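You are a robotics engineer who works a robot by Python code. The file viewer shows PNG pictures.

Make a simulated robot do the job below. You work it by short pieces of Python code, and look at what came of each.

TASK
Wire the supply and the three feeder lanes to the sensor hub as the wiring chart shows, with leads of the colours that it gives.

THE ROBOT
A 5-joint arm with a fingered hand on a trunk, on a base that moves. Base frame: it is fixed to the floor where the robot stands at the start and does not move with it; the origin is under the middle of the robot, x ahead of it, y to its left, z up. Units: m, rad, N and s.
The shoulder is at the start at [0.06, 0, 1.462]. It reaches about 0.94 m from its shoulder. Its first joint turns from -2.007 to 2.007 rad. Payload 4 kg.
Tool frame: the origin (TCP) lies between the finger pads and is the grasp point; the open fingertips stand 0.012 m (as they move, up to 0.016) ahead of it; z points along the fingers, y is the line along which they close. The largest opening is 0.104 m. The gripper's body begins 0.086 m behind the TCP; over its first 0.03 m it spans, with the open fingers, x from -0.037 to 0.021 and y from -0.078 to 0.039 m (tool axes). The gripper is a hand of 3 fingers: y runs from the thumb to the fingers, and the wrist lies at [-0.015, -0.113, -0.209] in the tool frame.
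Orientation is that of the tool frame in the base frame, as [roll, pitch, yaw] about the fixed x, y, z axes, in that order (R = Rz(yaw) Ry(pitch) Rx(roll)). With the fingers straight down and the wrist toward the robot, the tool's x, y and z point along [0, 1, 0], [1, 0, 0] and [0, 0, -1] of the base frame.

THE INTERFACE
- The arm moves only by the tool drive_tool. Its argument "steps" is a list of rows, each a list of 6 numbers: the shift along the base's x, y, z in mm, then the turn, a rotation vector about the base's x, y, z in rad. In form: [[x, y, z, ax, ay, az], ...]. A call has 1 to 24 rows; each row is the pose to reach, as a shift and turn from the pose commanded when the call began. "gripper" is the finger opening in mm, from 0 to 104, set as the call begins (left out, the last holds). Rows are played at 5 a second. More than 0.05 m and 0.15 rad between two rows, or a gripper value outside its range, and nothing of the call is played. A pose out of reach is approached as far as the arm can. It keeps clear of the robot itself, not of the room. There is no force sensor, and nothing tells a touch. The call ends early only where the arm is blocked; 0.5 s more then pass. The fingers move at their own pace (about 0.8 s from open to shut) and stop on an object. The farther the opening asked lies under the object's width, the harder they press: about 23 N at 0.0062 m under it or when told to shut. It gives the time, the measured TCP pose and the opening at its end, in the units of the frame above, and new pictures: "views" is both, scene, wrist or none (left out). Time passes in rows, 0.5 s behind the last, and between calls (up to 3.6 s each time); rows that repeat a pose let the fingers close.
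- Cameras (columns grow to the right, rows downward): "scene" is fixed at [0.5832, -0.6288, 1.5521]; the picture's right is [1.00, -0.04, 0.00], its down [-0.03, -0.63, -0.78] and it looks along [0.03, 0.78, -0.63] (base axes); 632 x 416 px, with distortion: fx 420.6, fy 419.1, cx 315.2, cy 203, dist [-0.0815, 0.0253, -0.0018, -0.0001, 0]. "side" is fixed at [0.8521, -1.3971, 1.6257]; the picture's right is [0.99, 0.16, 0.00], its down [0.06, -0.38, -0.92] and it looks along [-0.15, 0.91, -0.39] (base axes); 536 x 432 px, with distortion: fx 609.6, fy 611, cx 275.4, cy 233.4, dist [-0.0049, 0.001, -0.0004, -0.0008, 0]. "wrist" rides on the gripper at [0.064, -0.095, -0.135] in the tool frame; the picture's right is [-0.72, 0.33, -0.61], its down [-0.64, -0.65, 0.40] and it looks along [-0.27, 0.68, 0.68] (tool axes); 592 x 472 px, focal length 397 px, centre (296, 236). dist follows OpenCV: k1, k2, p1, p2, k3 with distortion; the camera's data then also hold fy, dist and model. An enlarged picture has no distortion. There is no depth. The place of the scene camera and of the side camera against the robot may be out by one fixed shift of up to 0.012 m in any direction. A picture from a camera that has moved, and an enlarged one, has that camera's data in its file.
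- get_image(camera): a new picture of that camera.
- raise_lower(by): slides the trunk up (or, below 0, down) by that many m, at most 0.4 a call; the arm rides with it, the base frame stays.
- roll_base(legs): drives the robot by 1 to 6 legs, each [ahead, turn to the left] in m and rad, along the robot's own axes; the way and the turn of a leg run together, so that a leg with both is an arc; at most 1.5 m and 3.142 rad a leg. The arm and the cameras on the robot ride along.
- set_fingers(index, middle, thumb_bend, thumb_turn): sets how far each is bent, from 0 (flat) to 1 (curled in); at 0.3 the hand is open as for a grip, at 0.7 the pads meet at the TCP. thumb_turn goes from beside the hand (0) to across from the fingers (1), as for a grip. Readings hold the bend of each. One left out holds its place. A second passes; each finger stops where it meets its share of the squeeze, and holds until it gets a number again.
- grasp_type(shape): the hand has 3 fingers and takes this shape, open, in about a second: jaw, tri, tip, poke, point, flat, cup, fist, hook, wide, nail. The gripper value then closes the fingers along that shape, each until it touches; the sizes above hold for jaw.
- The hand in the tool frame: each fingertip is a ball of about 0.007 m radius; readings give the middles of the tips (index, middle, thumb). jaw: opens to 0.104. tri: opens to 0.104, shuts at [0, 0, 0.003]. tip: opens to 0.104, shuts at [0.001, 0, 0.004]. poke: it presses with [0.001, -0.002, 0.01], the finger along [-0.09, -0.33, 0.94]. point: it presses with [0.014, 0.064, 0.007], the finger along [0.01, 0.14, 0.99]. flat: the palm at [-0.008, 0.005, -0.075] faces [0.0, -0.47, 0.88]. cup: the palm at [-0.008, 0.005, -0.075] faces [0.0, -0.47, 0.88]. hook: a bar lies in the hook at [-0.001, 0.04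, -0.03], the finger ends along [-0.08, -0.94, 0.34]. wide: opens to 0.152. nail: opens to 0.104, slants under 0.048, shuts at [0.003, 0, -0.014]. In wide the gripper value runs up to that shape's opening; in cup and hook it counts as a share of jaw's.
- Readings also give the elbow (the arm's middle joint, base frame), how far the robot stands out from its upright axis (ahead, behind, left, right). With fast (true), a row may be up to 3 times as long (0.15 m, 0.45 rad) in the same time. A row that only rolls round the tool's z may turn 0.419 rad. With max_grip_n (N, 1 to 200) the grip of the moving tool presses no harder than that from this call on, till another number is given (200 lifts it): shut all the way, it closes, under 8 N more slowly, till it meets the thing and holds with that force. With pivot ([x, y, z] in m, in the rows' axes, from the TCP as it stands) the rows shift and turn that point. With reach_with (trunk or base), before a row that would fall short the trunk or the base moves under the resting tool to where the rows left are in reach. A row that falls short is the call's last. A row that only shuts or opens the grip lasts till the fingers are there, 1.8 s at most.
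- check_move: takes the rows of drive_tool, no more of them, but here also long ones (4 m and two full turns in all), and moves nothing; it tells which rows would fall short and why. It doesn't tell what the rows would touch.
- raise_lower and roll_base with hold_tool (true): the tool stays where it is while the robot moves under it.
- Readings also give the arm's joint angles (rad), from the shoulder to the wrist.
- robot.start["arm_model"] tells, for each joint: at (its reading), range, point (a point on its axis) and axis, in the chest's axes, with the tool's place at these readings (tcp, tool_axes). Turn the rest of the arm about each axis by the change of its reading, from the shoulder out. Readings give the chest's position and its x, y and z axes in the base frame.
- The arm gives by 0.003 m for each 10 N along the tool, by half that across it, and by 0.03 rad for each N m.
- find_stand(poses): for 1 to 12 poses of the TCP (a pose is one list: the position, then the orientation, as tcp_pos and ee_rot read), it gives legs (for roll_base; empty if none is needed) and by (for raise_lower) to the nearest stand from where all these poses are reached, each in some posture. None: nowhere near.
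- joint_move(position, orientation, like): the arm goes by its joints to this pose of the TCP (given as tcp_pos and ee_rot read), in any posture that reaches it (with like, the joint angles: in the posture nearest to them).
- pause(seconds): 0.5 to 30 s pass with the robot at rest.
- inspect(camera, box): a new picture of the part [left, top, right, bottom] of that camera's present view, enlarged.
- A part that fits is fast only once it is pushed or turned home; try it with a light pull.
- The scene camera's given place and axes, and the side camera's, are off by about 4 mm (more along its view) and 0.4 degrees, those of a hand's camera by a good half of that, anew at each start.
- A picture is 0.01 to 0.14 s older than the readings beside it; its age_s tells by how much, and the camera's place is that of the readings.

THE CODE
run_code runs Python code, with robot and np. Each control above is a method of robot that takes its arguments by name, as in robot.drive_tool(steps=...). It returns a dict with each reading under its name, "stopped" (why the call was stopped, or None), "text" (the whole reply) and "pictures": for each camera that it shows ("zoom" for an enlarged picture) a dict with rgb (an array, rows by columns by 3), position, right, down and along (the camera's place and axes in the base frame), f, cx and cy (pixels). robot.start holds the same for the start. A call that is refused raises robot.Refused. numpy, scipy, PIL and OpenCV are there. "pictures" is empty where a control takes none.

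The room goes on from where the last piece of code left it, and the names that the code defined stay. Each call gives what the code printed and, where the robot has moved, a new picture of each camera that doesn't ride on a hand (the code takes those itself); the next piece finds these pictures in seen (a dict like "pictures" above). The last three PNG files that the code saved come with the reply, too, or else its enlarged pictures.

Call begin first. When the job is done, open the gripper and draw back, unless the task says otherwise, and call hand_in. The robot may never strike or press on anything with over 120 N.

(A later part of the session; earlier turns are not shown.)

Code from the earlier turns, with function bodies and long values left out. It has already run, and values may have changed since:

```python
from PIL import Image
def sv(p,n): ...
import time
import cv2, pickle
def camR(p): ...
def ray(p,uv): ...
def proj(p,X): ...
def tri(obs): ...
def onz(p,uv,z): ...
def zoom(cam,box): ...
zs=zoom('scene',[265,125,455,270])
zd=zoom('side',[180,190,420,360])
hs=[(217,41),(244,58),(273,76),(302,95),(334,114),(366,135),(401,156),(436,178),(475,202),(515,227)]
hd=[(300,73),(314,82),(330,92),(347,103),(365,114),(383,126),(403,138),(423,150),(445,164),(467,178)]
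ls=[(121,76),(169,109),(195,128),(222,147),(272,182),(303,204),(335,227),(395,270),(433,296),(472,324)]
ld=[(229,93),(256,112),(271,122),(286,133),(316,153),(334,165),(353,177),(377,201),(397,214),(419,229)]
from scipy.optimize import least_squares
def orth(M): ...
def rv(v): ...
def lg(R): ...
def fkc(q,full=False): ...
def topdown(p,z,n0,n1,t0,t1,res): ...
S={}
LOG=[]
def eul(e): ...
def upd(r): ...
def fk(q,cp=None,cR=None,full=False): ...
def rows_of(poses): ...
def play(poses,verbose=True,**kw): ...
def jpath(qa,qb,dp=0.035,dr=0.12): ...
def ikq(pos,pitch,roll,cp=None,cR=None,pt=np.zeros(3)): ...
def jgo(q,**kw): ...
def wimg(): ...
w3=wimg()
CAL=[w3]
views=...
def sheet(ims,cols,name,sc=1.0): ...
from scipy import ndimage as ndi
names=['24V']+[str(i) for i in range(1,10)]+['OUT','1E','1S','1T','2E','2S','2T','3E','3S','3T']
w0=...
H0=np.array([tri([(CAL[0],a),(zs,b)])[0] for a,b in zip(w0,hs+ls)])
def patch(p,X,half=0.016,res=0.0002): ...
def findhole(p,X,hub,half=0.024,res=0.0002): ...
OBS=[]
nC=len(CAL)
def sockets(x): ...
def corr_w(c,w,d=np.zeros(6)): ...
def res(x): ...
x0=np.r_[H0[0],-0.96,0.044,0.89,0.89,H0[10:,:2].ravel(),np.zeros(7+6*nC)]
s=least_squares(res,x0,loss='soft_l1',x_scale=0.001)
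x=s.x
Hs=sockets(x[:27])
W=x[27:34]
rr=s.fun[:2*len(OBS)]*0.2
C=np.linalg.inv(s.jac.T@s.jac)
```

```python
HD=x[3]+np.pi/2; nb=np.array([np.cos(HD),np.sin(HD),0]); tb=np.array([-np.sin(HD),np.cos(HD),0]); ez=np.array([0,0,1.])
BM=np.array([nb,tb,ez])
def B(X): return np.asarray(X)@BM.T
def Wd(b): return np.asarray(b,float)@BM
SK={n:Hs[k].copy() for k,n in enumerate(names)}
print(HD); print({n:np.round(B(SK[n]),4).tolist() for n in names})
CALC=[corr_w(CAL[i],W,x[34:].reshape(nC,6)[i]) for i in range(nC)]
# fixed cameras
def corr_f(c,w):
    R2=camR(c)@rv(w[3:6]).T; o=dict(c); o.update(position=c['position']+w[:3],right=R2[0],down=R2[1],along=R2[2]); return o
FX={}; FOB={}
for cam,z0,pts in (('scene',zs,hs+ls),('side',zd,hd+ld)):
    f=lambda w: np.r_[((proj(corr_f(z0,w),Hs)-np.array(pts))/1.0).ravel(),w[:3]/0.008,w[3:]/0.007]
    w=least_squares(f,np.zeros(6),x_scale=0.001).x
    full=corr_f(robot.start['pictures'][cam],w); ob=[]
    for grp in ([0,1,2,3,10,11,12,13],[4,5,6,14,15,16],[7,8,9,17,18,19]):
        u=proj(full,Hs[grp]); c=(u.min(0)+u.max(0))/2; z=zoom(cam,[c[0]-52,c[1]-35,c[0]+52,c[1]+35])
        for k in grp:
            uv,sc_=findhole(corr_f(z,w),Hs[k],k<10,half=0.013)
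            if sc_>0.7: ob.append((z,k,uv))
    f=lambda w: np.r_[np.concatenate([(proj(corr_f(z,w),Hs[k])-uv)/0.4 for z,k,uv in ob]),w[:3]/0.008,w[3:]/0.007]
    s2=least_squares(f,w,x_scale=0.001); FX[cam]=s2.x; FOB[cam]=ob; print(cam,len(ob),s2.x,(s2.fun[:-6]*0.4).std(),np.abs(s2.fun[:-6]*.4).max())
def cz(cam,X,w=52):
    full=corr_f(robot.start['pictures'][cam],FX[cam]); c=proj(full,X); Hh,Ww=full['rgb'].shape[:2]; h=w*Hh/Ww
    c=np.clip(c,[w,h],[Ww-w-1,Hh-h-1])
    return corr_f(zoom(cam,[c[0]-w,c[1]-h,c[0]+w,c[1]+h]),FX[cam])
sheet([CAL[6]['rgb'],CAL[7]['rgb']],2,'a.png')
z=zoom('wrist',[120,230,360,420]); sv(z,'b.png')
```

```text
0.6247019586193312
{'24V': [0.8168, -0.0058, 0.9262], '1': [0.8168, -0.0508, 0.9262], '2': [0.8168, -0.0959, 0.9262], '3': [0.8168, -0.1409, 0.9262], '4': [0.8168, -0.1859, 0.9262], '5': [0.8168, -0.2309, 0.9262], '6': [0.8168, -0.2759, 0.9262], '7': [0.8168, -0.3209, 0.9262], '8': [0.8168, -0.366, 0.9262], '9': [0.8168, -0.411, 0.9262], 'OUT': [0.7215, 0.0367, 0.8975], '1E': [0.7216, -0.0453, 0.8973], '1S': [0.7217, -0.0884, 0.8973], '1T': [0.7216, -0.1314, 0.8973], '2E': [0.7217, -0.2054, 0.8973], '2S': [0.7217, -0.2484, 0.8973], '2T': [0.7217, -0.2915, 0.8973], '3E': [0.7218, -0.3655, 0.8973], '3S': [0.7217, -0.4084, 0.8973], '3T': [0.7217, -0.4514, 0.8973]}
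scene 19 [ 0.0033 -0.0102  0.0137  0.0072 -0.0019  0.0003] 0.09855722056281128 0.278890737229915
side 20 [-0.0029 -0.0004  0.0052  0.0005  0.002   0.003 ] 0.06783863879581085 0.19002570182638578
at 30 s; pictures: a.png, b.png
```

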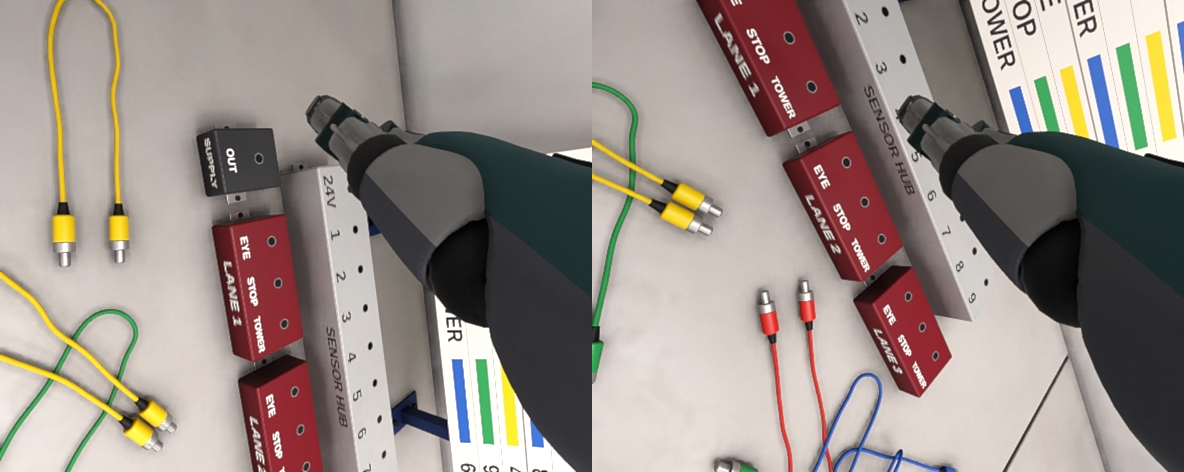

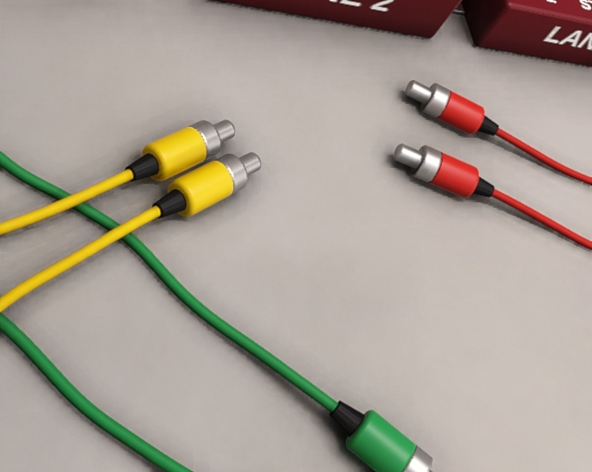

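```python
def cmask(rgb,col):
    h=cv2.cvtColor(rgb,cv2.COLOR_RGB2HSV).astype(int); H,Sa,V=h[...,0],h[...,1],h[...,2]
    if col=='r': return ((H<6)|(H>172))&(Sa>120)&(V>60)
    if col=='y': return (H>15)&(H<35)&(Sa>110)&(V>60)
    if col=='g': return (H>50)&(H<84)&(Sa>90)&(V>40)
    if col=='b': return (H>100)&(H<120)&(Sa>110)&(V>70)
def blob(p,X,col):
    uv=proj(p,X); Hh,Ww=p['rgb'].shape[:2]
    if not(15<uv[0]<Ww-15 and 15<uv[1]<Hh-15): return None
    s_=p['f']/((X-p['position'])@p['along'])
    m=cmask(p['rgb'],col).astype(np.uint8); k=max(3,int(s_*0.007)|1)
    m=cv2.morphologyEx(m,cv2.MORPH_OPEN,cv2.getStructuringElement(cv2.MORPH_ELLIPSE,(k,k)))
    n,lab,st,ce=cv2.connectedComponentsWithStats(m)
    if n<2: return None
    d=np.linalg.norm(ce[1:]-uv,axis=1); i=d.argmin()
    return ce[i+1] if d[i]<s_*0.012 else None
for col,ci,uv in (('r',7,(176,321)),('r',7,(215,310)),('y',6,(64,228)),('y',6,(119,226))):
    X=onz(CALC[ci],uv,0.86)
    ob=[(c,blob(c,X,col)) for c in CALC+[cz('scene',X),cz('side',X)]]; ob=[o for o in ob if o[1] is not None]
    Y,e=tri(ob); print(col,Y,B(Y),e)
    if ci==6: Yy=Y
def bpatch(p,b0,half=0.04,res=0.0002):
    g=np.arange(half,-half,-res)
    G=g[:,None,None]*nb+g[None,:,None]*tb+Wd(b0)
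    uv=proj(p,G.reshape(-1,3)).reshape(len(g),len(g),2).astype(np.float32)
    return cv2.remap(p['rgb'],uv[...,0],uv[...,1],cv2.INTER_CUBIC)
sheet([bpatch(c,B(Yy)) for c in (CALC[6],CALC[5],cz('scene',Yy))],3,'a.png')
z=zoom('wrist',[140,255,240,335]); sv(z,'b.png')
```

```text
r [0.6518 0.1011 0.872 ] [ 0.5878 -0.2992  0.872 ] [0.26, 0.73, 0.95, 0.83, 0.71, 0.44, 0.38, 0.83, 2.19, 0.75]
r [0.6898 0.1104 0.8715] [ 0.6241 -0.3139  0.8715] [1.22, 0.16, 0.65, 0.96, 0.63, 0.52, 0.22, 1.05, 1.9, 1.07]
y [0.4463 0.3202 0.8728] [ 0.5493 -0.0013  0.8728] [0.95, 0.73, 0.61, 1.46]
y [0.482  0.3382 0.8721] [ 0.5888 -0.0076  0.8721] [0.63, 0.66, 0.66, 0.73, 1.19, 1.49]
at 30 s; pictures: a.png, b.png
```

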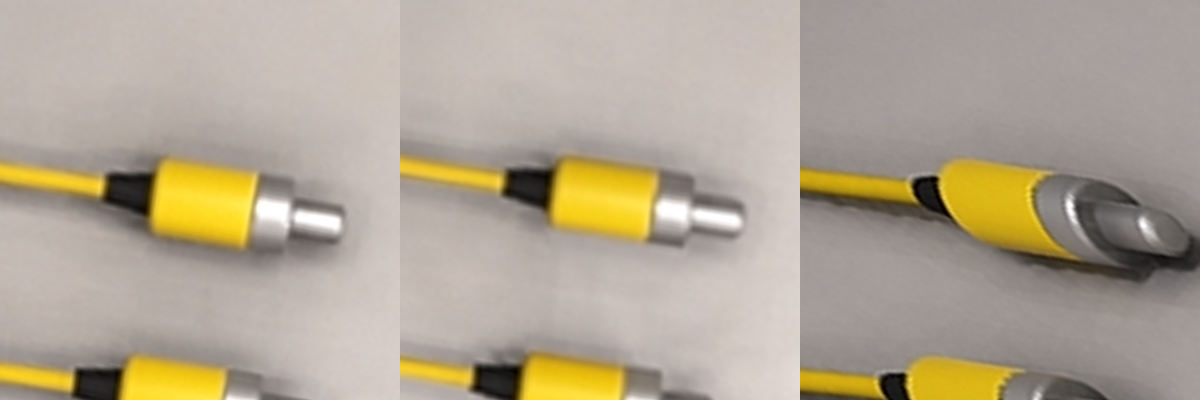

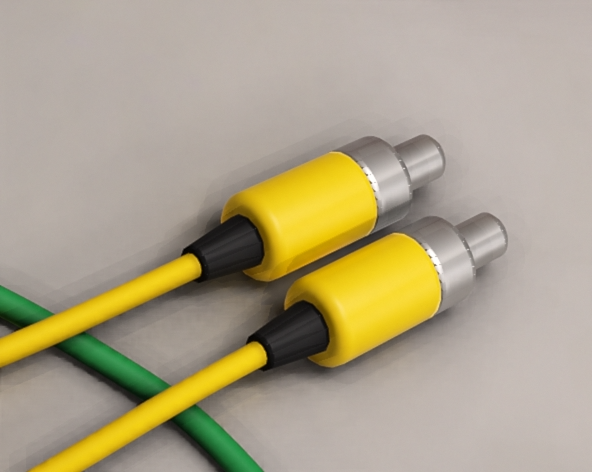

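```python
def hold(n=1,**kw): return play([(S['pc'],S['Rc'])]*n,verbose=False,**kw)
q,ok=ikq([0.50,0.0,1.05],2.5,0.0); jgo(q)
ims=[];wi=[]
for sh in ('tip','tri','nail','jaw'):
    upd(robot.grasp_type(shape=sh)); print(sh,S['r']['fingertips'],S['r']['bend'])
    for g in (40,25,15,8):
        r=hold(2,gripper=g); print('  ',g,r['finger_gap'],r['fingertips'],r['bend'])
        if g==15:
            ims.append(cz('side',S['p']+[0,0,0.04],55)['rgb'][:415,:536]); wi.append(wimg()['rgb'])
sheet(ims,2,'a.png'); sheet(wi,2,'b.png',0.8)
```

```text
t 32.2 p [ 0.4997 -0.0018  1.0488] err mm [-0.3 -1.8 -1.2] rot [-0.004  0.003  0.001] q [ 0.04   0.997  2.185 -0.681 -0.005] gap 0.0 cz 1.4617
tip [[-0.0006, 0.0592, 0.0022], [-0.0093, -0.0038, -0.042], [0.0104, -0.0513, 0.0038]] [0.3, 0.9, 0.33, 0.92]
   40 0.0397 [[0.0008, 0.0256, 0.0038], [-0.0095, -0.0039, -0.0468], [-0.0003, -0.0271, 0.0034]] [0.55, 0.93, 0.55, 1.0]
   25 0.0232 [[0.0, 0.0191, 0.0043], [-0.0095, -0.0039, -0.0468], [-0.0006, -0.0196, 0.0033]] [0.6, 0.93, 0.62, 1.0]
   15 0.0137 [[0.0022, 0.0065, 0.0012], [-0.009, -0.004, -0.0513], [0.0006, -0.0066, 0.0012]] [0.71, 0.95, 0.65, 1.0]
   8 0.0086 [[0.0007, 0.01, 0.004], [-0.0094, -0.0042, -0.0483], [-0.0004, -0.01, 0.0023]] [0.67, 0.93, 0.67, 1.0]
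tri [[0.0071, 0.0558, 0.004], [-0.0092, 0.0541, 0.0045], [0.0, -0.0582, 0.0021]] [0.32, 0.33, 0.34, 0.98]
   40 0.0393 [[0.007, 0.0265, 0.0045], [-0.0091, 0.0266, 0.0043], [0.0001, -0.0273, 0.0031]] [0.55, 0.55, 0.55, 1.0]
   25 0.0247 [[0.0075, 0.0187, 0.0038], [-0.0092, 0.0199, 0.0041], [-0.0006, -0.0188, 0.0018]] [0.61, 0.61, 0.6, 1.0]
   15 0.014 [[0.0082, 0.0147, 0.0039], [-0.0088, 0.0148, 0.0037], [0.0005, -0.0156, 0.0029]] [0.64, 0.64, 0.65, 1.0]
   8 0.0078 [[0.0081, 0.0079, 0.0031], [-0.0087, 0.0082, 0.0028], [0.0006, -0.005, 0.0003]] [0.7, 0.7, 0.67, 1.0]
nail [[0.0017, 0.0571, 0.0022], [-0.0085, -0.0053, -0.0437], [0.0002, -0.0584, 0.0026]] [0.31, 0.91, 0.32, 0.98]
   40 0.04 [[0.0012, 0.0271, -0.0143], [-0.0093, -0.0039, -0.047], [0.0011, -0.0281, -0.0153]] [0.65, 0.93, 0.43, 1.0]
   25 0.0244 [[0.0025, 0.0175, -0.0138], [-0.0094, -0.0035, -0.0482], [0.0013, -0.0197, -0.0165]] [0.72, 0.93, 0.5, 1.0]
   15 0.0142 [[0.0021, 0.0138, -0.013], [-0.0094, -0.0035, -0.0482], [0.0034, -0.0155, -0.0143]] [0.73, 0.93, 0.5, 1.0]
   8 0.008 [[0.0042, 0.0111, -0.0136], [-0.0091, -0.0034, -0.0472], [0.003, -0.0116, -0.015]] [0.74, 0.93, 0.5, 1.0]
jaw [[0.0046, 0.0564, 0.0032], [-0.0106, 0.0559, 0.0032], [0.0015, -0.0587, 0.0018]] [0.32, 0.33, 0.32, 1.0]
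   40 0.0398 [[0.0052, 0.0259, 0.0033], [-0.0106, 0.0273, 0.0032], [0.0001, -0.0269, 0.003]] [0.55, 0.54, 0.54, 1.0]
   25 0.0229 [[0.0054, 0.0198, 0.0037], [-0.0108, 0.0192, 0.0038], [0.0002, -0.02, 0.0033]] [0.6, 0.6, 0.62, 1.0]
   15 0.014 [[0.0064, 0.0138, 0.0041], [-0.0106, 0.0144, 0.0044], [-0.0005, -0.0144, 0.0031]] [0.65, 0.64, 0.65, 1.0]
   8 0.0079 [[0.007, 0.0104, 0.0041], [-0.0113, 0.0106, 0.0037], [0.0002, -0.0114, 0.0038]] [0.68, 0.67, 0.67, 1.0]
at 58 s; pictures: scene, side, a.png, b.png
```

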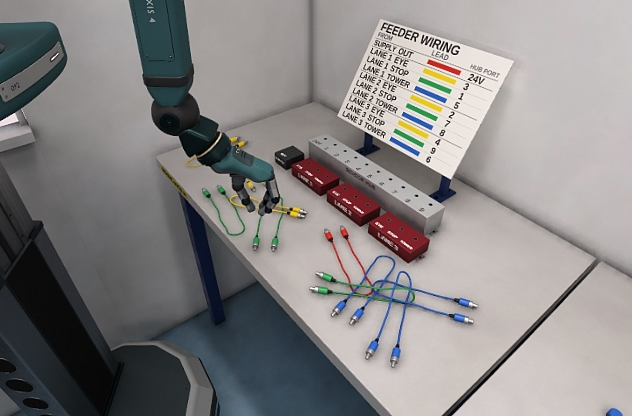

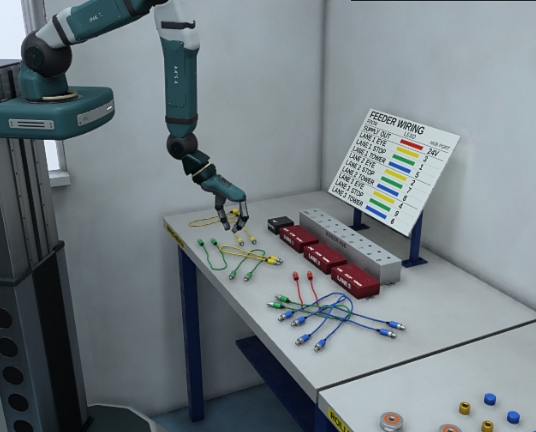

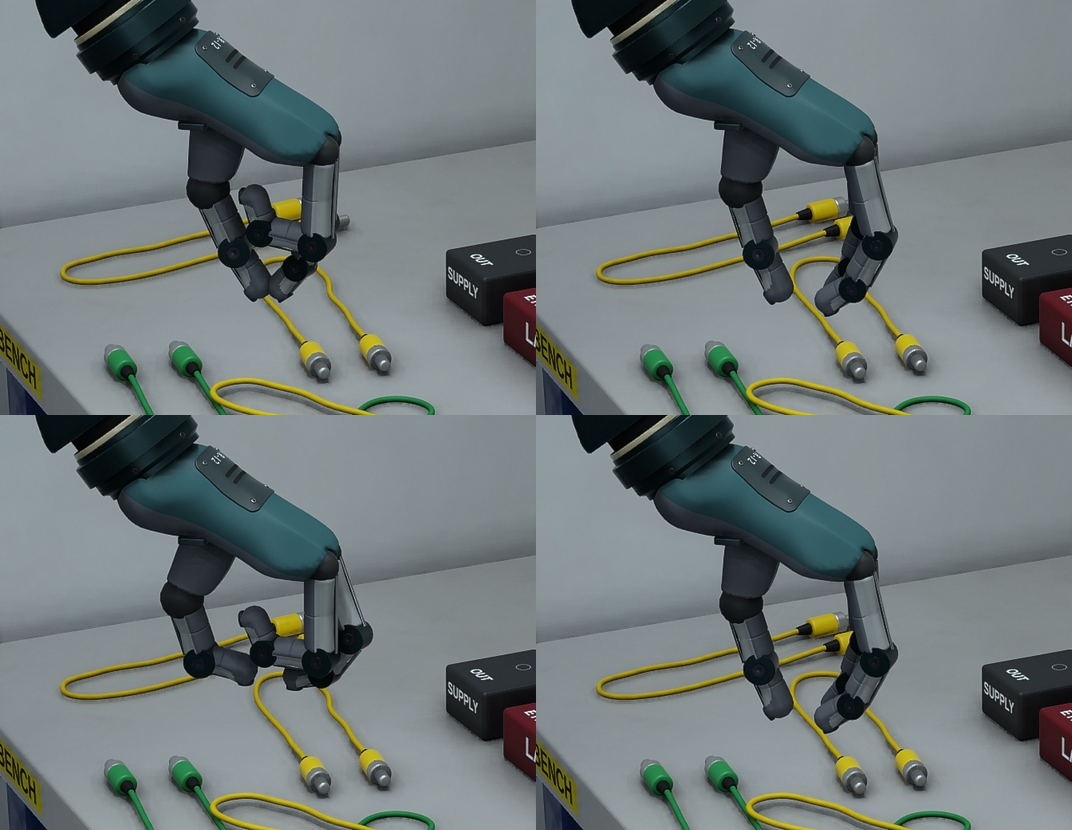

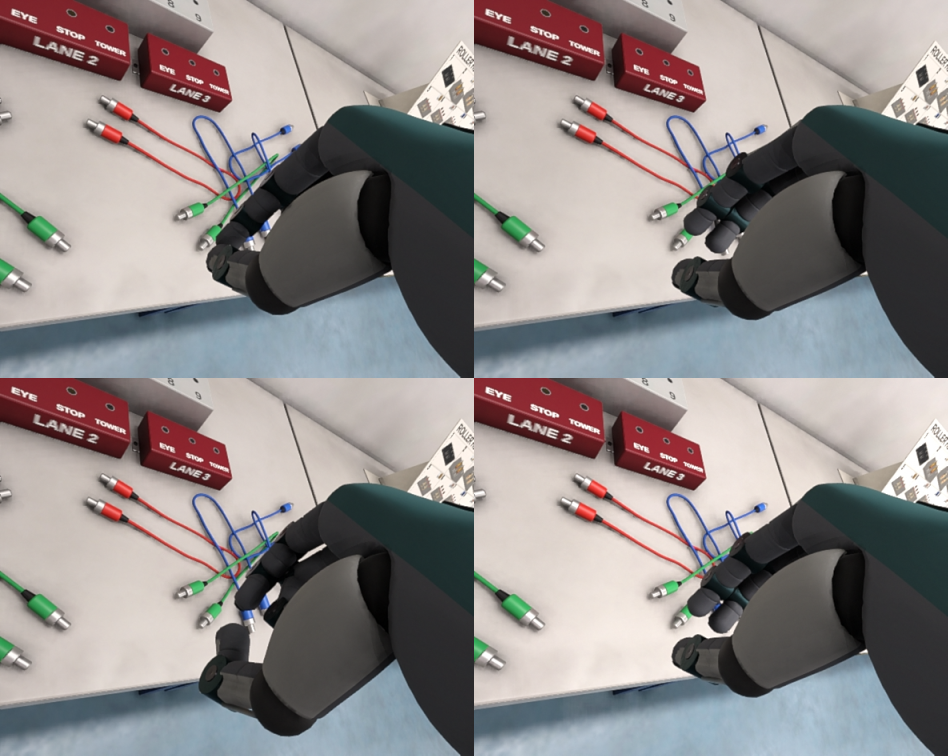

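```python
q,ok=ikq([0.33,-0.12,1.15],2.5,0.0); jgo(q)
ZT=0.8645
scC=corr_f(robot.start['pictures']['scene'],FX['scene']); sdC=corr_f(robot.start['pictures']['side'],FX['side'])
for nm,a,b in [('chartTL',(381,19),(370,108)),('TR',(515,61),(460,136)),('BR',(452,178),(407,238)),('BL',(338,114),(328,191)),('front left',(157,157),(164,219)),('back left',(314,102),(322,190))]:
    X,e=tri([(scC,a),(sdC,b)]); print(nm,B(X),e)
for uv in [(157,157),(390,414),(314,102),(597,260),(444,414)]: print(B(onz(scC,uv,ZT)))
print('leg foot',B(onz(scC,(218,322),0)),B(onz(sdC,(196,418),0)))
print('wall-floor',B(onz(scC,(260,278),0)),B(onz(scC,(165,335),0)))
print('robot',B([0,0,0]))
def fixed(cam): return corr_f(robot.get_image(camera=cam)['pictures'][cam],FX[cam])
def topview(p,z=ZT+0.005,n0=0.36,n1=0.92,t0=-0.78,t1=0.3,res=0.001,grid=True):
    im=topdown(p,z,n0,n1,t0,t1,res).copy()
    if grid:
        for n in np.arange(np.ceil(n0*10)/10,n1,0.1):
            y=int((n1-n)/res); cv2.line(im,(0,y),(8,y),(255,0,255),1); cv2.putText(im,'%.1f'%n,(10,y+4),0,0.4,(255,0,255),1)
            for t in np.arange(np.ceil(t0*10)/10,t1,0.1): cv2.drawMarker(im,(int((t1-t)/res),y),(255,0,255),cv2.MARKER_CROSS,5)
        for t in np.arange(np.ceil(t0*10)/10,t1,0.1): cv2.putText(im,'%.1f'%t,(int((t1-t)/res)-12,12),0,0.4,(255,0,255),1)
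    return im
def top(**kw):
    a=corr_f(zoom('scene',[150,105,350,265]),FX['scene']); b=corr_f(zoom('scene',[290,175,530,385]),FX['scene']); c=fixed('scene')
    A,Bb,C=topview(a,**kw),topview(b,**kw),topview(c,**kw)
    for I in (Bb,A):
        m=ndi.binary_erosion(ndi.binary_closing(I.sum(-1)>0,iterations=2),iterations=4); C[m]=I[m]
    return C
Image.fromarray(top()).save('a.png')
sv(zoom('side',[100,250,400,432]),'b.png')
```

```text
t 60.0 p [ 0.3797 -0.1408  1.1196] err mm [ 0.5  1.2 -0.3] rot [ 0.001 -0.006  0.   ] q [ 0.461  0.75   2.56  -0.815  0.003] gap 0.0077 cz 1.4617
chartTL [ 1.0078 -0.0105  1.2467] [0.18, 0.18]
TR [ 1.0116 -0.4231  1.2455] [0.41, 0.41]
BR [ 0.8735 -0.416   0.9794] [4.38, 4.38]
BL [0.8732 0.0067 0.9843] [2.21, 2.21]
front left [0.4075 0.3499 0.8449] [0.66, 0.66]
back left [1.0394 0.3309 0.8611] [2.94, 2.94]
[0.3997 0.3166 0.8645]
[ 0.3948 -0.6926  0.8645]
[1.0302 0.3223 0.8645]
[ 1.0345 -0.7525  0.8645]
[ 0.4649 -0.7498  0.8645]
leg foot [0.4527 0.2767 0.    ] [0.4573 0.2862 0.    ]
wall-floor [0.7404 0.3812 0.    ] [ 0.2359  0.3563 -0.    ]
robot [0. 0. 0.]
at 60 s; pictures: scene, side, a.png, b.png
```

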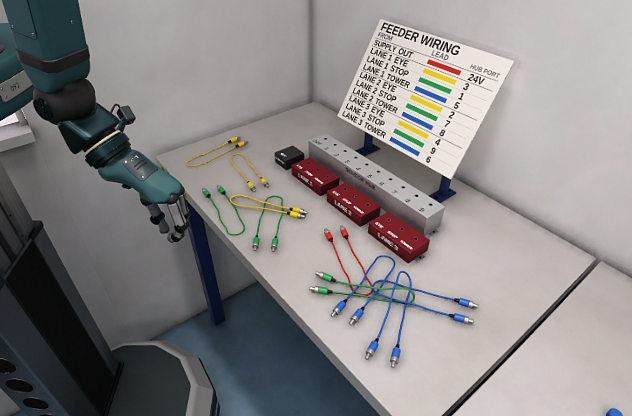

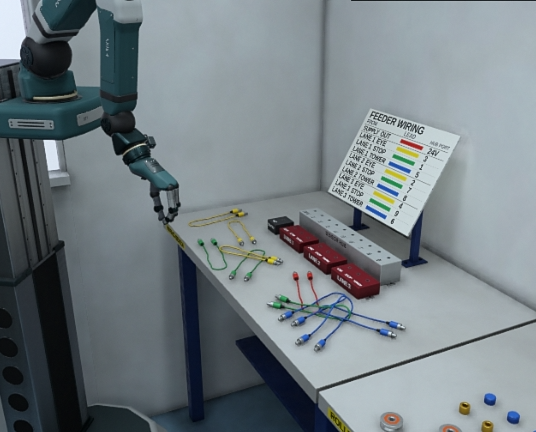

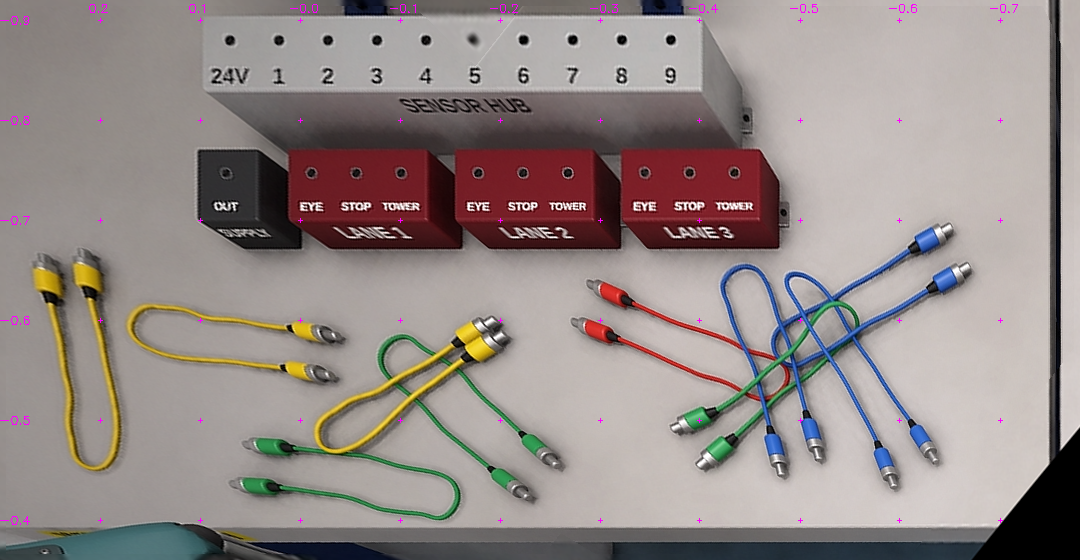

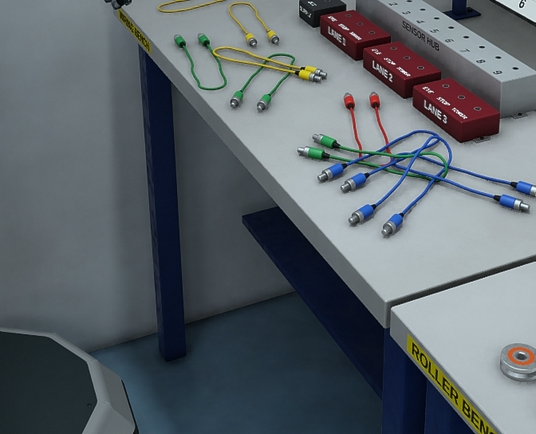

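```python
from scipy.optimize import minimize
DIM=dict(rb=0.0075,rr=0.0075,rp=0.004,lp=0.011,lr=0.0075,lb=0.0275,lc=0.037,rc0=0.0042,rc1=0.0028)
def unit(v): v=np.asarray(v,float); return v/np.linalg.norm(v)
def contour(cam,F,u,D=DIM,occ=()):
    """F ring face centre, u tip direction -> 3D pts, 3D tangents, weights"""
    C=np.asarray(cam['position']); v=F-C; vp=v-u*(v@u); e1=unit(np.cross(u,vp)); e2=-unit(vp)
    P=[];T=[];Wt=[]
    for s0,s1,r0,r1,n,w in ((0.0008,D['lp']-0.001,D['rp'],D['rp'],10,1.3),(-D['lr']+.0005,-0.0006,D['rr'],D['rr'],7,1),(-D['lb']+.002,-D['lr']-.0005,D['rb'],D['rb'],16,1),(-D['lc']+.0005,-D['lb']-.0005,D['rc1'],D['rc0'],7,1)):
        s=np.linspace(s0,s1,n); r=np.linspace(r0,r1,n)
        for sg in(1,-1):
            P.append(F+s[:,None]*u+sg*r[:,None]*e1); T.append(np.tile(u,(n,1))); Wt.append(np.full(n,w))
    for s,r,n,w in ((D['lp']-.0003,D['rp']-.0003,16,1.0),(-.0002,D['rr']-.0002,26,.7),(-D['lr'],D['rb'],26,1.2),(-D['lb']+.0005,D['rb']-.0006,26,.6),(-D['lc'],D['rc1'],10,.6)):
        a=(np.arange(n)+.5)*2*np.pi/n
        P.append(F+s*u+r*(np.cos(a)[:,None]*e1+np.sin(a)[:,None]*e2)); T.append(-np.sin(a)[:,None]*e1+np.cos(a)[:,None]*e2); Wt.append(np.full(n,w))
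    P=np.concatenate(P);T=np.concatenate(T);Wt=np.concatenate(Wt)
    d=C-P; d/=np.linalg.norm(d,axis=1)[:,None]
    s=(P-F)@u; ds=d@u; o=(P-F)-s[:,None]*u; dd=d-ds[:,None]*u; A=(dd*dd).sum(1)+1e-12; Bq=(o*dd).sum(1); oo=(o*o).sum(1)
    vis=np.ones(len(P),bool)
    for s0,s1,r in ((0,D['lp']-.0009,D['rp']-.0005),(-D['lb']+.0012,-.0006,D['rb']-.0005),(-D['lc']+.0005,-D['lb'],D['rc1']-.0003)):
        disc=Bq*Bq-A*(oo-r*r); sq=np.sqrt(np.maximum(disc,0)); t0=np.maximum((-Bq-sq)/A,1e-4); t1=(-Bq+sq)/A
        ta=(s0-s)/(ds+1e-12); tb_=(s1-s)/(ds+1e-12); lo=np.maximum(t0,np.minimum(ta,tb_)); hi=np.minimum(t1,np.maximum(ta,tb_))
        vis&=~((disc>0)&(hi>lo))
    for c,r in occ:
        w=c-P; t=(w*d).sum(1); vis&=~((t>-r*0.3)&((w*w).sum(1)-t*t<r*r))
    return P,T,Wt*vis
class View:
    def __init__(s,cam,X,occ=(),wt=1.0):
        s.cam=cam; s.R=camR(cam); s.C=np.asarray(cam['position']); s.pxmm=cam['f']/((X-s.C)@s.R[2])*1e-3; s.g={}; s.occ=occ; s.wt=wt
        s.im=np.sqrt(cam['rgb'].astype(np.float32)/255+0.01)
    def grad(s,sig):
        if sig not in s.g:
            sp=max(0.7,sig*s.pxmm); b=cv2.GaussianBlur(s.im,(0,0),sp)
            s.g[sig]=np.concatenate([cv2.Sobel(b,-1,1,0,ksize=1),cv2.Sobel(b,-1,0,1,ksize=1)],-1)*sp*1.25
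        return s.g[sig]
    def pr(s,P):
        c=(P-s.C)@s.R.T; return c[:,:2]/c[:,2:]*s.cam['f']+[s.cam['cx'],s.cam['cy']]
    def score(s,F,u,sig,D=DIM):
        P,T,w=contour(s.cam,F,u,D,s.occ); a=s.pr(P); t=s.pr(P+T*1e-4)-a; t/=np.linalg.norm(t,axis=1)[:,None]+1e-12
        G=s.grad(sig); Hh,Ww=G.shape[:2]; ins=(a[:,0]>1)&(a[:,0]<Ww-2)&(a[:,1]>1)&(a[:,1]<Hh-2); a=np.clip(a,0,[Ww-2,Hh-2])
        i=a.astype(int); f=a-i; fx,fy=f[:,:1],f[:,1:]
        g=G[i[:,1],i[:,0]]*(1-fx)*(1-fy)+G[i[:,1],i[:,0]+1]*fx*(1-fy)+G[i[:,1]+1,i[:,0]]*(1-fx)*fy+G[i[:,1]+1,i[:,0]+1]*fx*fy
        gn=np.linalg.norm(g[:,:3]*-t[:,1:]+g[:,3:]*t[:,:1],axis=1); gt=np.linalg.norm(g[:,:3]*t[:,:1]+g[:,3:]*t[:,1:],axis=1)
        m=np.maximum(gn-gt,0); return s.wt*float((w*ins*m/(m+0.2)).sum())/100
def overlay(v,F,u,half=0.03,size=400,D=DIM,extra=(),ctr=None):
    c=v.pr(np.array([F-0.011*u if ctr is None else ctr]))[0]; k=size/(2*half*1000*v.pxmm)
    M=np.array([[k,0,size/2-k*c[0]],[0,k,size/2-k*c[1]]]); im=cv2.warpAffine(v.cam['rgb'],M,(size,size),flags=cv2.INTER_CUBIC)
    P,T,w=contour(v.cam,F,u,D,v.occ)
    for a in v.pr(P[w>0]): cv2.circle(im,tuple(int(z*8) for z in (M@np.r_[a,1])),7,(255,0,255),-1,cv2.LINE_AA,3)
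    for E in extra:
        for a in v.pr(np.atleast_2d(E)): cv2.circle(im,tuple(int(z*8) for z in (M@np.r_[a,1])),7,(0,255,255),-1,cv2.LINE_AA,3)
    return im
def nm(f,x0,step,it=300):
    x0=np.array(x0,float); r=minimize(f,x0,method='Nelder-Mead',options=dict(initial_simplex=np.vstack([x0,x0+np.diag(step)]),maxfev=it,xatol=0.01,fatol=1e-5)); return r.x,r.fun
GS=0.0175 # body centre behind ring face
def udir(hd,el=0): hd=np.radians(hd);el=np.radians(el); return np.cos(el)*(np.cos(hd)*nb+np.sin(hd)*tb)+np.sin(el)*ez
def fitlying(cams,n,t,hd,col=None,z=None,free=False,rng=4,hr=15):
    z=ZT+0.0075 if z is None else z; X=Wd([n,t,z])
    if col:
        b=blob(cams[0],X,col)
        if b is not None: X=onz(cams[0],b,z)
    V=[View(c,X) for c in cams]
    def pose(x):
        x=np.r_[x,np.zeros(5-len(x))]; u=udir(hd+x[2]*3,x[4]*3); return X+Wd([x[0],x[1],x[3]])*1e-3+GS*u,u
    f=lambda x,sig:-sum(v.score(*pose(x),sig) for v in V)
    g=[np.array([a,b,c]) for a in np.arange(-rng,rng+.1,2) for b in np.arange(-rng,rng+.1,2) for c in np.arange(-hr/3,hr/3+.1,2.5)]
    sc_=[f(x,1.0) for x in g]; best=[]
    for i in np.argsort(sc_)[:4]:
        xx,_=nm(lambda x:f(x,0.8),g[i],[1,1,1],80); best.append(nm(lambda x:f(x,0.35),xx,[.4,.4,.4],100))
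    xx,fv=min(best,key=lambda b:b[1])
    if free: xx,fv=nm(lambda x:f(x,0.35),np.r_[xx,0,0],[.5]*5,400)
    F,u=pose(xx); c=F-GS*u; ub=B(u)
    print('plug centre',B(c),'hd %.1f el %.1f score %.2f'%(np.degrees(np.arctan2(ub[1],ub[0])),np.degrees(np.arcsin(ub[2])),-fv/len(V)))
    return c,u,[overlay(v,F,u,size=300) for v in V]
t0=time.time();ims=[]
for n,t,hd,col in ((0.435,0.04,90,'g'),(0.59,-0.3,68,'r'),(0.55,0,-100,'y')):
    X=Wd([n,t,0.872]); c,u,im=fitlying([cz('scene',X),cz('side',X)]+([CALC[6]] if col=='y' else [CALC[7]] if col=='r' else []),n,t,hd,col,free=True); ims+=im
sheet(ims,4,'a.png'); print(time.time()-t0)
```

```text
plug centre [0.4349 0.04   0.8678] hd 86.6 el 1.5 score 0.42
plug centre [ 0.5898 -0.2988  0.8673] hd 69.6 el 1.1 score 0.52
plug centre [ 0.55   -0.0017  0.8687] hd -97.8 el -3.5 score 0.48
30.12269687652588
at 60 s; pictures: a.png
```

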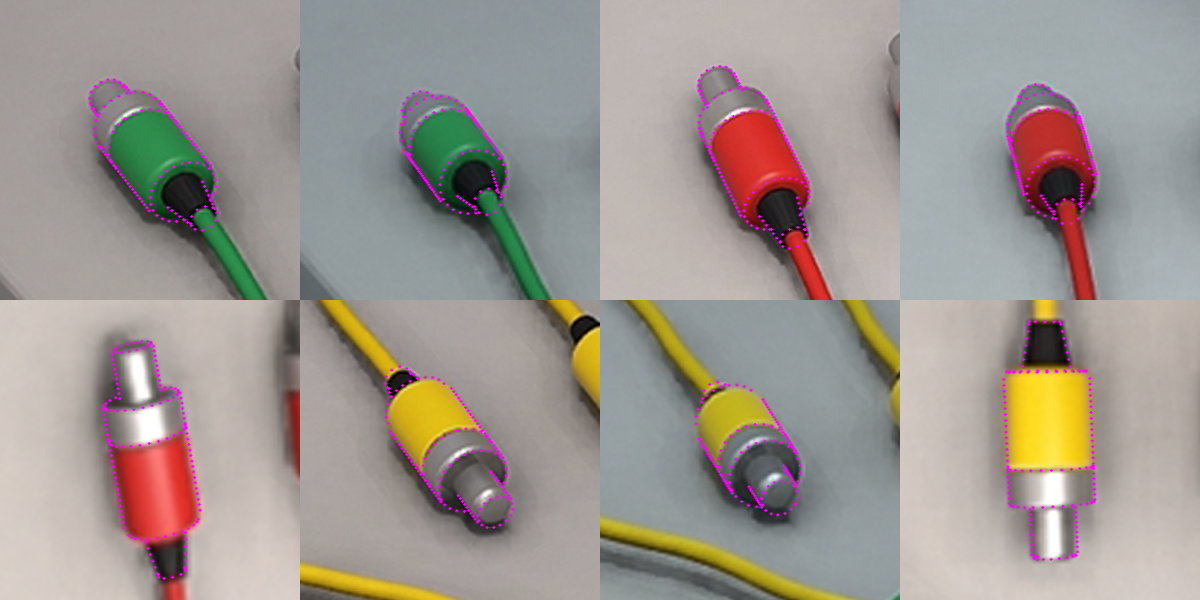

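```python
ZT=0.8605
WR=np.array([-0.0151,-0.1135,-0.2092]); AX=np.array([0,0.6018,0.7987]); GP=np.array([0.0005,0,0.0037])
def wrap(a): return (a+np.pi)%(2*np.pi)-np.pi
def hdof(v): b=B(v); return float(np.degrees(np.arctan2(b[1],b[0])))
def pickR(u,phi,case):
    ph=np.radians(phi); u=unit([u[0],u[1],0]); z=np.sin(ph)*u-np.cos(ph)*ez; x_=(np.cos(ph)*u+np.sin(ph)*ez)*(1 if case=='A' else -1)
    return np.c_[x_,np.cross(z,x_),z]
def stand_for(c,u,phi,case,nsh,back=False):
    R=pickR(u,phi,case); w=c-R@GP+R@WR; a=R@AX; d=unit([a[0],a[1],0])*(-1 if back else 1); wb,db=B(w),B(d)
    L=(wb[0]-nsh)/db[0]; sh=wb-L*db
    print('armdir %.1f wrist'%hdof(d),wb,'L %.3f shoulder'%L,sh[:2]); return sh[:2]
def basepose():
    b=S['base']; return np.r_[B([b[0],b[1],0])[:2],wrap(b[2]-HD)]
def shoulder(): return B(S['cp']+S['cR']@np.array([0.06,0,0]))
def resync(r):
    upd(r); S['pc'],S['Rc']=S['p'].copy(),S['R'].copy()
    if r['stopped']: print('STOPPED',r['stopped'])
    return r
def roll(legs):
    r=resync(robot.roll_base(legs=[[float(a),float(b)] for a,b in legs])); bp=basepose(); print('base',bp[:2],'hd %.1f'%np.degrees(bp[2]),'shoulder',shoulder()); return r
def legs_to(sh,hf,frm=None):
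    bp=basepose() if frm is None else frm; hf=np.radians(hf); c=np.array(sh)-0.06*np.array([np.cos(hf),np.sin(hf)]); d=c-bp[:2]; L=np.linalg.norm(d); a=np.arctan2(d[1],d[0])
    opts=[(abs(wrap(a-bp[2]))+abs(wrap(hf-a))+(3 if wrap(a)>0.9 else 0),a,L),(abs(wrap(a+np.pi-bp[2]))+abs(wrap(hf-a-np.pi))+(3 if wrap(a+np.pi)>0.9 else 0),a+np.pi,-L)]
    _,a,L=min(opts); legs=[[0,wrap(a-bp[2])],[L,0],[0,wrap(hf-a)]]
    return [l for l in legs if abs(l[0])>0.002 or abs(l[1])>0.005]
def trunk(z):
    by=z-S['cp'][2]
    if abs(by)>0.005: resync(robot.raise_lower(by=float(by)))
cG=Wd([0.4349,0.04,0.868]); uG=udir(86.6)
sh=stand_for(cG,uG,45,'A',0.11)
print(basepose())
roll([[0.07,0]]); lg_=legs_to(sh,-30); print(lg_); r=roll(lg_); print(r['text'])
```

```text
armdir 39.8 wrist [ 0.312  -0.1146  1.0075] L 0.263 shoulder [ 0.11   -0.2828]
[ 0.0004  0.0021 -0.6237]
base [ 0.0557 -0.0435] hd -35.6 shoulder [ 0.1043 -0.0749  1.4617]
[[0, np.float64(-0.9388598874110157)], [np.float64(0.2092958376032594), 0], [0, np.float64(1.0359630704320484)]]
base [ 0.0567 -0.2486] hd -30.3 shoulder [ 0.1067 -0.2781  1.4622]
time_s: 68.2
tcp_pos: [0.5818, -0.2748, 1.119]
ee_rot: [-3.137, -0.002, 1.201]
finger_gap: 0.0077
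shape: jaw
bend: [0.67, 0.67, 0.67, 1.0]
fingertips: [[0.007, 0.0104, 0.0041], [-0.0113, 0.0106, 0.0037], [0.0001, -0.0119, 0.0031]]
joint angles: [0.463, 0.752, 0.0, 2.559, 0.0, -0.813, -0.002]
elbow: [0.4928, -0.2571, 1.6853]
trunk travel left (down, up): [-0.975, 0.015]
robot x, y, heading: [0.1914, -0.1685, 0.095]
stands out: [0.423, 0.286, 0.326, 0.326]
chest position: [0.1895, -0.1688, 1.4622]
chest axes: [[0.9955, 0.0942, 0.0], [-0.0942, 0.9955, 0.0001], [0.0, -0.0001, 1.0]]
at 68 s; pictures: scene, side
```

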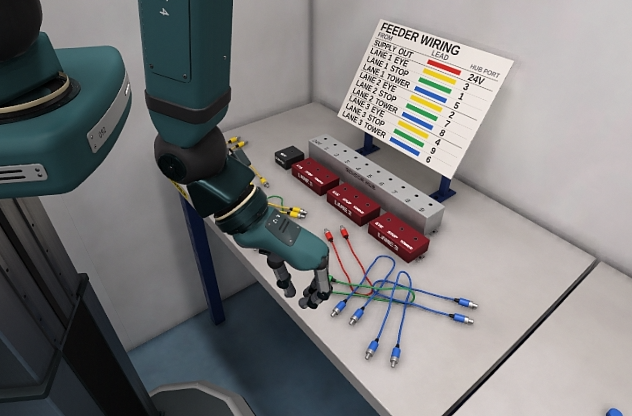

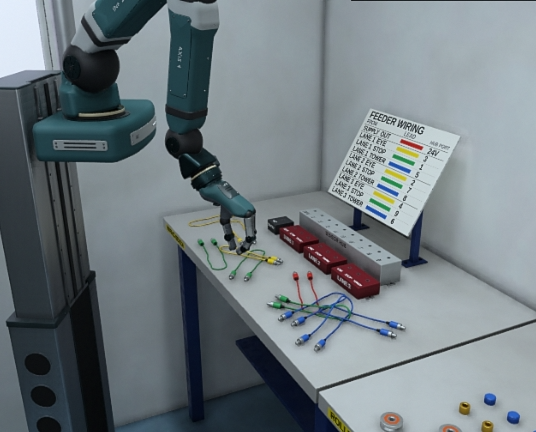

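```python
QLO=np.array([-1.94,-0.3,0.15,-1.99,-2.98]); QHI=np.array([1.94,2.69,2.55,1.99,2.98])
def solve(f,qi):
    s=least_squares(lambda q:f(*fk(q)),np.clip(qi,QLO+1e-3,QHI-1e-3),bounds=(QLO,QHI),xtol=1e-10,ftol=1e-10); return s.x,s.fun
def qguess(p,R):
    a=S['cR'].T@R@AX; w=S['cR'].T@(p+R@WR-S['cp'])-[0.06,0,0]; yaw=np.arctan2(w[1],w[0]); d=np.array([np.cos(yaw),np.sin(yaw),0])
    pitch=np.arctan2(a@d,a[2])%(2*np.pi); q=np.array([-yaw,1.2,1.5,pitch-2.7,0])
    best=min(np.arange(-3,3,0.1),key=lambda r_:np.linalg.norm(lg(fk(np.r_[q[:4],r_])[1]@R.T))); q[4]=best; return q
def ikpick(c,u,phi,case,qi=None,wphi=0.3,wal=1.0):
    Rn=pickR(u,phi,case); uh=unit([u[0],u[1],0]); w=np.cross(ez,uh)
    def f(p,R):
        e=lg(R@Rn.T); return np.r_[(p+R@GP-c)*1000,R[:,1]@u*30,(e@w)*wphi*10,R[2,1]*wal*10]
    q,e=solve(f,qguess(c,Rn) if qi is None else qi); p,R=fk(q)
    info=dict(poserr=round(float(np.linalg.norm(e[:3])),2),hderr=round(float(np.degrees(e[3]/30)),1),alpha=round(float(np.degrees(R[2,1])),1),phi=round(float(np.degrees(np.arctan2(R[:,2]@uh,-R[2,2]))),1))
    return q,info
def PR(q): return q[1]+q[2]+q[3],q[4]
def cpath(pos,pitch,rol,pt=np.zeros(3),dp=0.03,dr=0.11,q_from=None):
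    qa=cq() if q_from is None else q_from; pa,Ra=fk(qa); pa=pa+Ra@pt; pia,roa=PR(qa); pos=np.asarray(pos)
    n=max(1,int(np.ceil(max(np.linalg.norm(pos-pa)/dp,abs(pitch-pia)/dr,abs(rol-roa)/dr))))
    while True:
        P=[fk(qa)]
        for k in range(1,n+1):
            s=k/n; q,ok=ikq(pa+(pos-pa)*s,pia+(pitch-pia)*s,roa+(rol-roa)*s,pt=pt); assert ok,('unreachable',k,n,q); P.append(fk(q))
        if all(np.linalg.norm(P[k+1][0]-P[k][0])<0.046 and np.linalg.norm(lg(P[k+1][1]@P[k][1].T))<0.135 for k in range(n)): return P[1:]
        n=int(n*1.25)+1
def cq():
    return solve(lambda p,R:np.r_[(p-S['pc'])*1000,lg(R@S['Rc'].T)*200],S['q'])[0]
def cgo(q,dp=0.03,dr=0.11,pt=np.zeros(3),**kw):
    p,R=fk(q); return play(cpath(p+R@pt,*PR(q),pt=pt,dp=dp,dr=dr),**kw)
def wcam(box=None):
    p=(robot.get_image(camera='wrist')['pictures']['wrist'] if box is None else zoom('wrist',box)); c=corr_w(p,W); return c
def tips(): return np.array(S['r']['fingertips'])
upd(robot.grasp_type(shape='tip'))
q,info=ikpick(cG+[0,0,0.05],uG,45,'A'); print(q,info)
q1,ok=ikq(Wd([0.42,-0.15,1.05]),2.45,0); assert ok
cgo(q1,gripper=30); cgo(q); print(tips(),fk(S['q'])[0]-S['p'])
w=wcam(); sv(w,'a.png')
c,u,im=fitlying([w,cz('scene',cG),cz('side',cG)],0.435,0.04,86.6,'g',free=True,rng=2,hr=0); sheet(im,3,'b.png')
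```

```text
[-1.214   1.6155  1.837  -1.2683  1.0086] {'poserr': 0.0, 'hderr': -0.0, 'alpha': 0.1, 'phi': 43.8}
Traceback (most recent call last):
  File "code16", line 35, in <module>
    cgo(q1,gripper=30); cgo(q); print(tips(),fk(S['q'])[0]-S['p'])
    ~~~^^^^^^^^^^^^^^^
  File "code16", line 28, in cgo
    p,R=fk(q); return play(cpath(p+R@pt,*PR(q),pt=pt,dp=dp,dr=dr),**kw)
                           ~~~~~^^^^^^^^^^^^^^^^^^^^^^^^^^^^^^^^^
  File "code16", line 22, in cpath
    s=k/n; q,ok=ikq(pa+(pos-pa)*s,pia+(pitch-pia)*s,roa+(rol-roa)*s,pt=pt); assert ok,('unreachable',k,n,q); P.append(fk(q))
                                                                                   ^^
AssertionError: ('unreachable', 1, 15, array([ 0.3952,  0.7967,  2.56  , -0.8568,  0.003 ]))
at 69 s; pictures: scene, side
```

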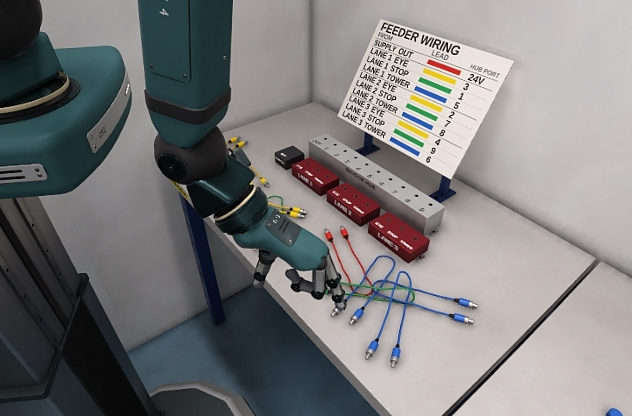

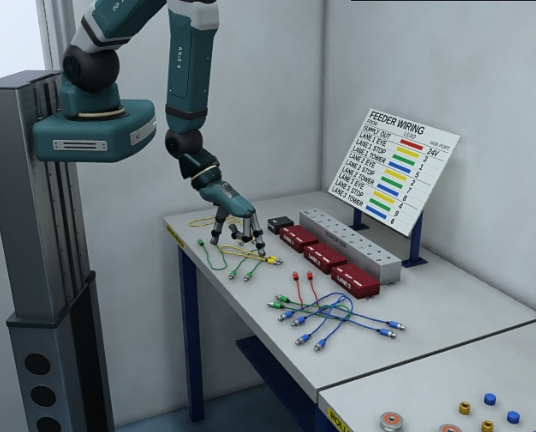

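```python
jgo(q1,gripper=30); cgo(q); print(tips(),fk(S['q'])[0]-S['p'])
w=wcam(); sv(w,'a.png')
c,u,im=fitlying([w,cz('scene',cG),cz('side',cG)],0.435,0.04,86.6,'g',free=True,rng=2,hr=0); sheet(im,3,'b.png')
```

```text
t 75.0 p [0.4314 0.1218 1.0495] err mm [ 3.  -2.2 -0.5] rot [ 0.002 -0.006 -0.001] q [-0.871  1.058  2.471 -1.084 -0.005] gap 0.0266 cz 1.4622
t 75.5 p [0.4291 0.1283 1.048 ] err mm [  98.1 -156.1  127.7] rot [-0.511 -0.56   0.356] q [-0.881  1.068  2.463 -1.087  0.016] gap 0.0266 cz 1.4622
[[-0.0001  0.0227  0.0042]
 [-0.0089 -0.0037 -0.0472]
 [-0.0006 -0.0227  0.0032]] [-0.0003 -0.0034 -0.0002]
plug centre [0.435  0.0396 0.8679] hd 87.0 el 1.6 score 0.34
at 76 s; pictures: scene, side, a.png, b.png
```

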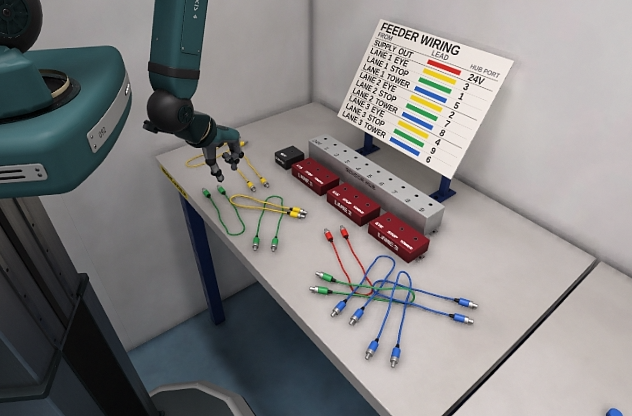

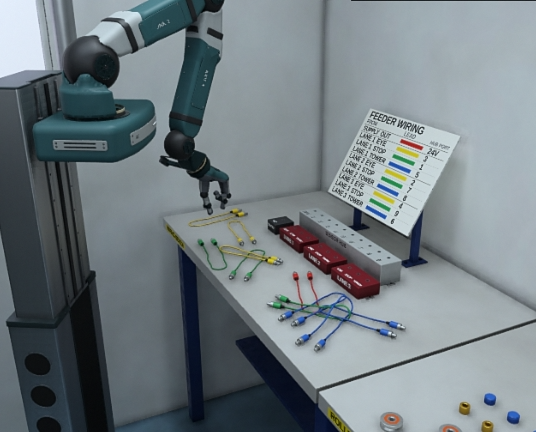

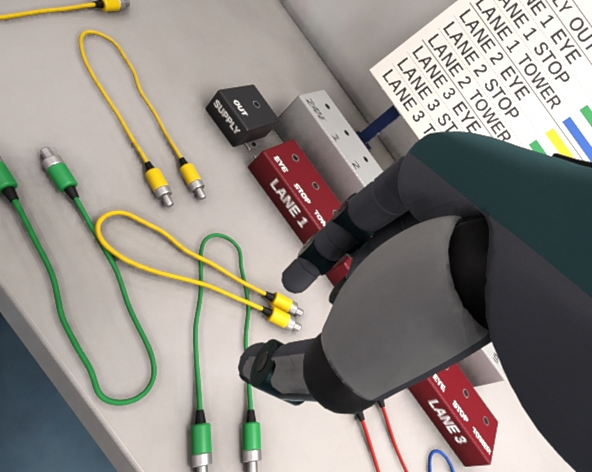

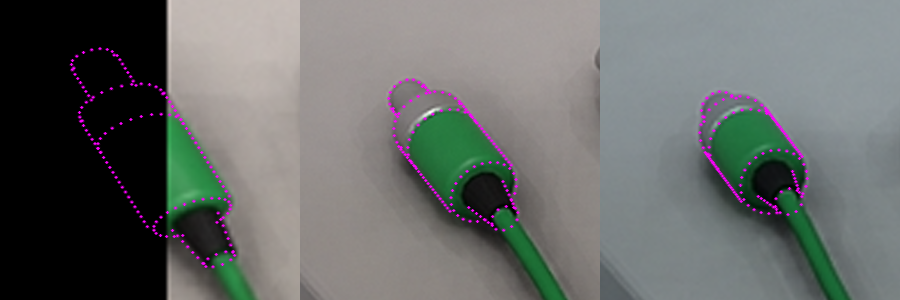

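```python
print(S['r']['text']); print(S['r'].keys()); 
for l in LOG[-3:]: print({k:l[k] for k in l if k not in('fingertips','bend','arm_model')})
```

```text
time_s: 75.5
tcp_pos: [0.4291, 0.1283, 1.048]
ee_rot: [3.087, -0.012, 2.533]
finger_gap: 0.0266
shape: tip
bend: [0.58, 0.93, 0.6, 1.0]
fingertips: [[-0.0001, 0.0227, 0.0042], [-0.0089, -0.0037, -0.0472], [-0.0006, -0.0227, 0.0032]]
joint angles: [-0.881, 1.068, 0.0, 2.463, 0.0, -1.087, 0.016]
elbow: [0.4229, 0.0964, 1.5924]
out of reach, approached as far as the arm can: row 1 (row 1: the arm would meet the robot's body; short by 0.02 m and 0.07 rad)
joints allow a turn about the tool's z of: [0.0, 0.0]
trunk travel left (down, up): [-0.975, 0.015]
robot x, y, heading: [0.1913, -0.1685, 0.093]
stands out: [0.338, 0.286, 0.326, 0.326]
chest position: [0.1911, -0.1701, 1.4622]
chest axes: [[0.9957, 0.093, 0.0], [-0.093, 0.9957, -0.0004], [0.0, 0.0004, 1.0]]
dict_keys(['stopped', 'text', 'time_s', 'tcp_pos', 'ee_rot', 'finger_gap', 'shape', 'bend', 'fingertips', 'joint angles', 'elbow', 'out of reach, approached as far as the arm can', "joints allow a turn about the tool's z of", 'trunk travel left (down, up)', 'robot x, y, heading', 'stands out', 'chest position', 'chest axes', 'pictures'])
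{'stopped': None, 'time_s': 69.1, 'tcp_pos': [0.5817, -0.275, 1.119], 'ee_rot': [-3.137, -0.002, 1.201], 'finger_gap': 0.092, 'shape': 'tip', 'joint angles': [0.463, 0.752, 0.0, 2.56, 0.0, -0.813, 0.0], 'elbow': [0.4928, -0.2571, 1.6853], 'trunk travel left (down, up)': [-0.975, 0.015], 'robot x, y, heading': [0.1913, -0.1685, 0.093], 'stands out': [0.442, 0.286, 0.326, 0.326], 'chest position': [0.1895, -0.1687, 1.4622], 'chest axes': [[0.9957, 0.0929, 0.0], [-0.0929, 0.9957, 0.0], [0.0, 0.0, 1.0]]}
{'stopped': None, 'time_s': 75.0, 'tcp_pos': [0.4314, 0.1218, 1.0495], 'ee_rot': [3.091, 0.004, 2.538], 'finger_gap': 0.0266, 'shape': 'tip', 'joint angles': [-0.871, 1.058, 0.0, 2.471, 0.0, -1.084, -0.005], 'elbow': [0.4276, 0.0933, 1.5991], "joints allow a turn about the tool's z of": [0.0, 0.0], 'trunk travel left (down, up)': [-0.975, 0.015], 'robot x, y, heading': [0.1913, -0.1685, 0.093], 'stands out': [0.34, 0.286, 0.326, 0.326], 'chest position': [0.1897, -0.1686, 1.4622], 'chest axes': [[0.9957, 0.093, -0.0002], [-0.093, 0.9957, 0.0], [0.0002, 0.0, 1.0]]}
{'stopped': None, 'time_s': 75.5, 'tcp_pos': [0.4291, 0.1283, 1.048], 'ee_rot': [3.087, -0.012, 2.533], 'finger_gap': 0.0266, 'shape': 'tip', 'joint angles': [-0.881, 1.068, 0.0, 2.463, 0.0, -1.087, 0.016], 'elbow': [0.4229, 0.0964, 1.5924], 'out of reach, approached as far as the arm can': "row 1 (row 1: the arm would meet the robot's body; short by 0.02 m and 0.07 rad)", "joints allow a turn about the tool's z of": [0.0, 0.0], 'trunk travel left (down, up)': [-0.975, 0.015], 'robot x, y, heading': [0.1913, -0.1685, 0.093], 'stands out': [0.338, 0.286, 0.326, 0.326], 'chest position': [0.1911, -0.1701, 1.4622], 'chest axes': [[0.9957, 0.093, 0.0], [-0.093, 0.9957, -0.0004], [0.0, 0.0004, 1.0]]}
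at 76 s; pictures: none, as the robot has not moved
```

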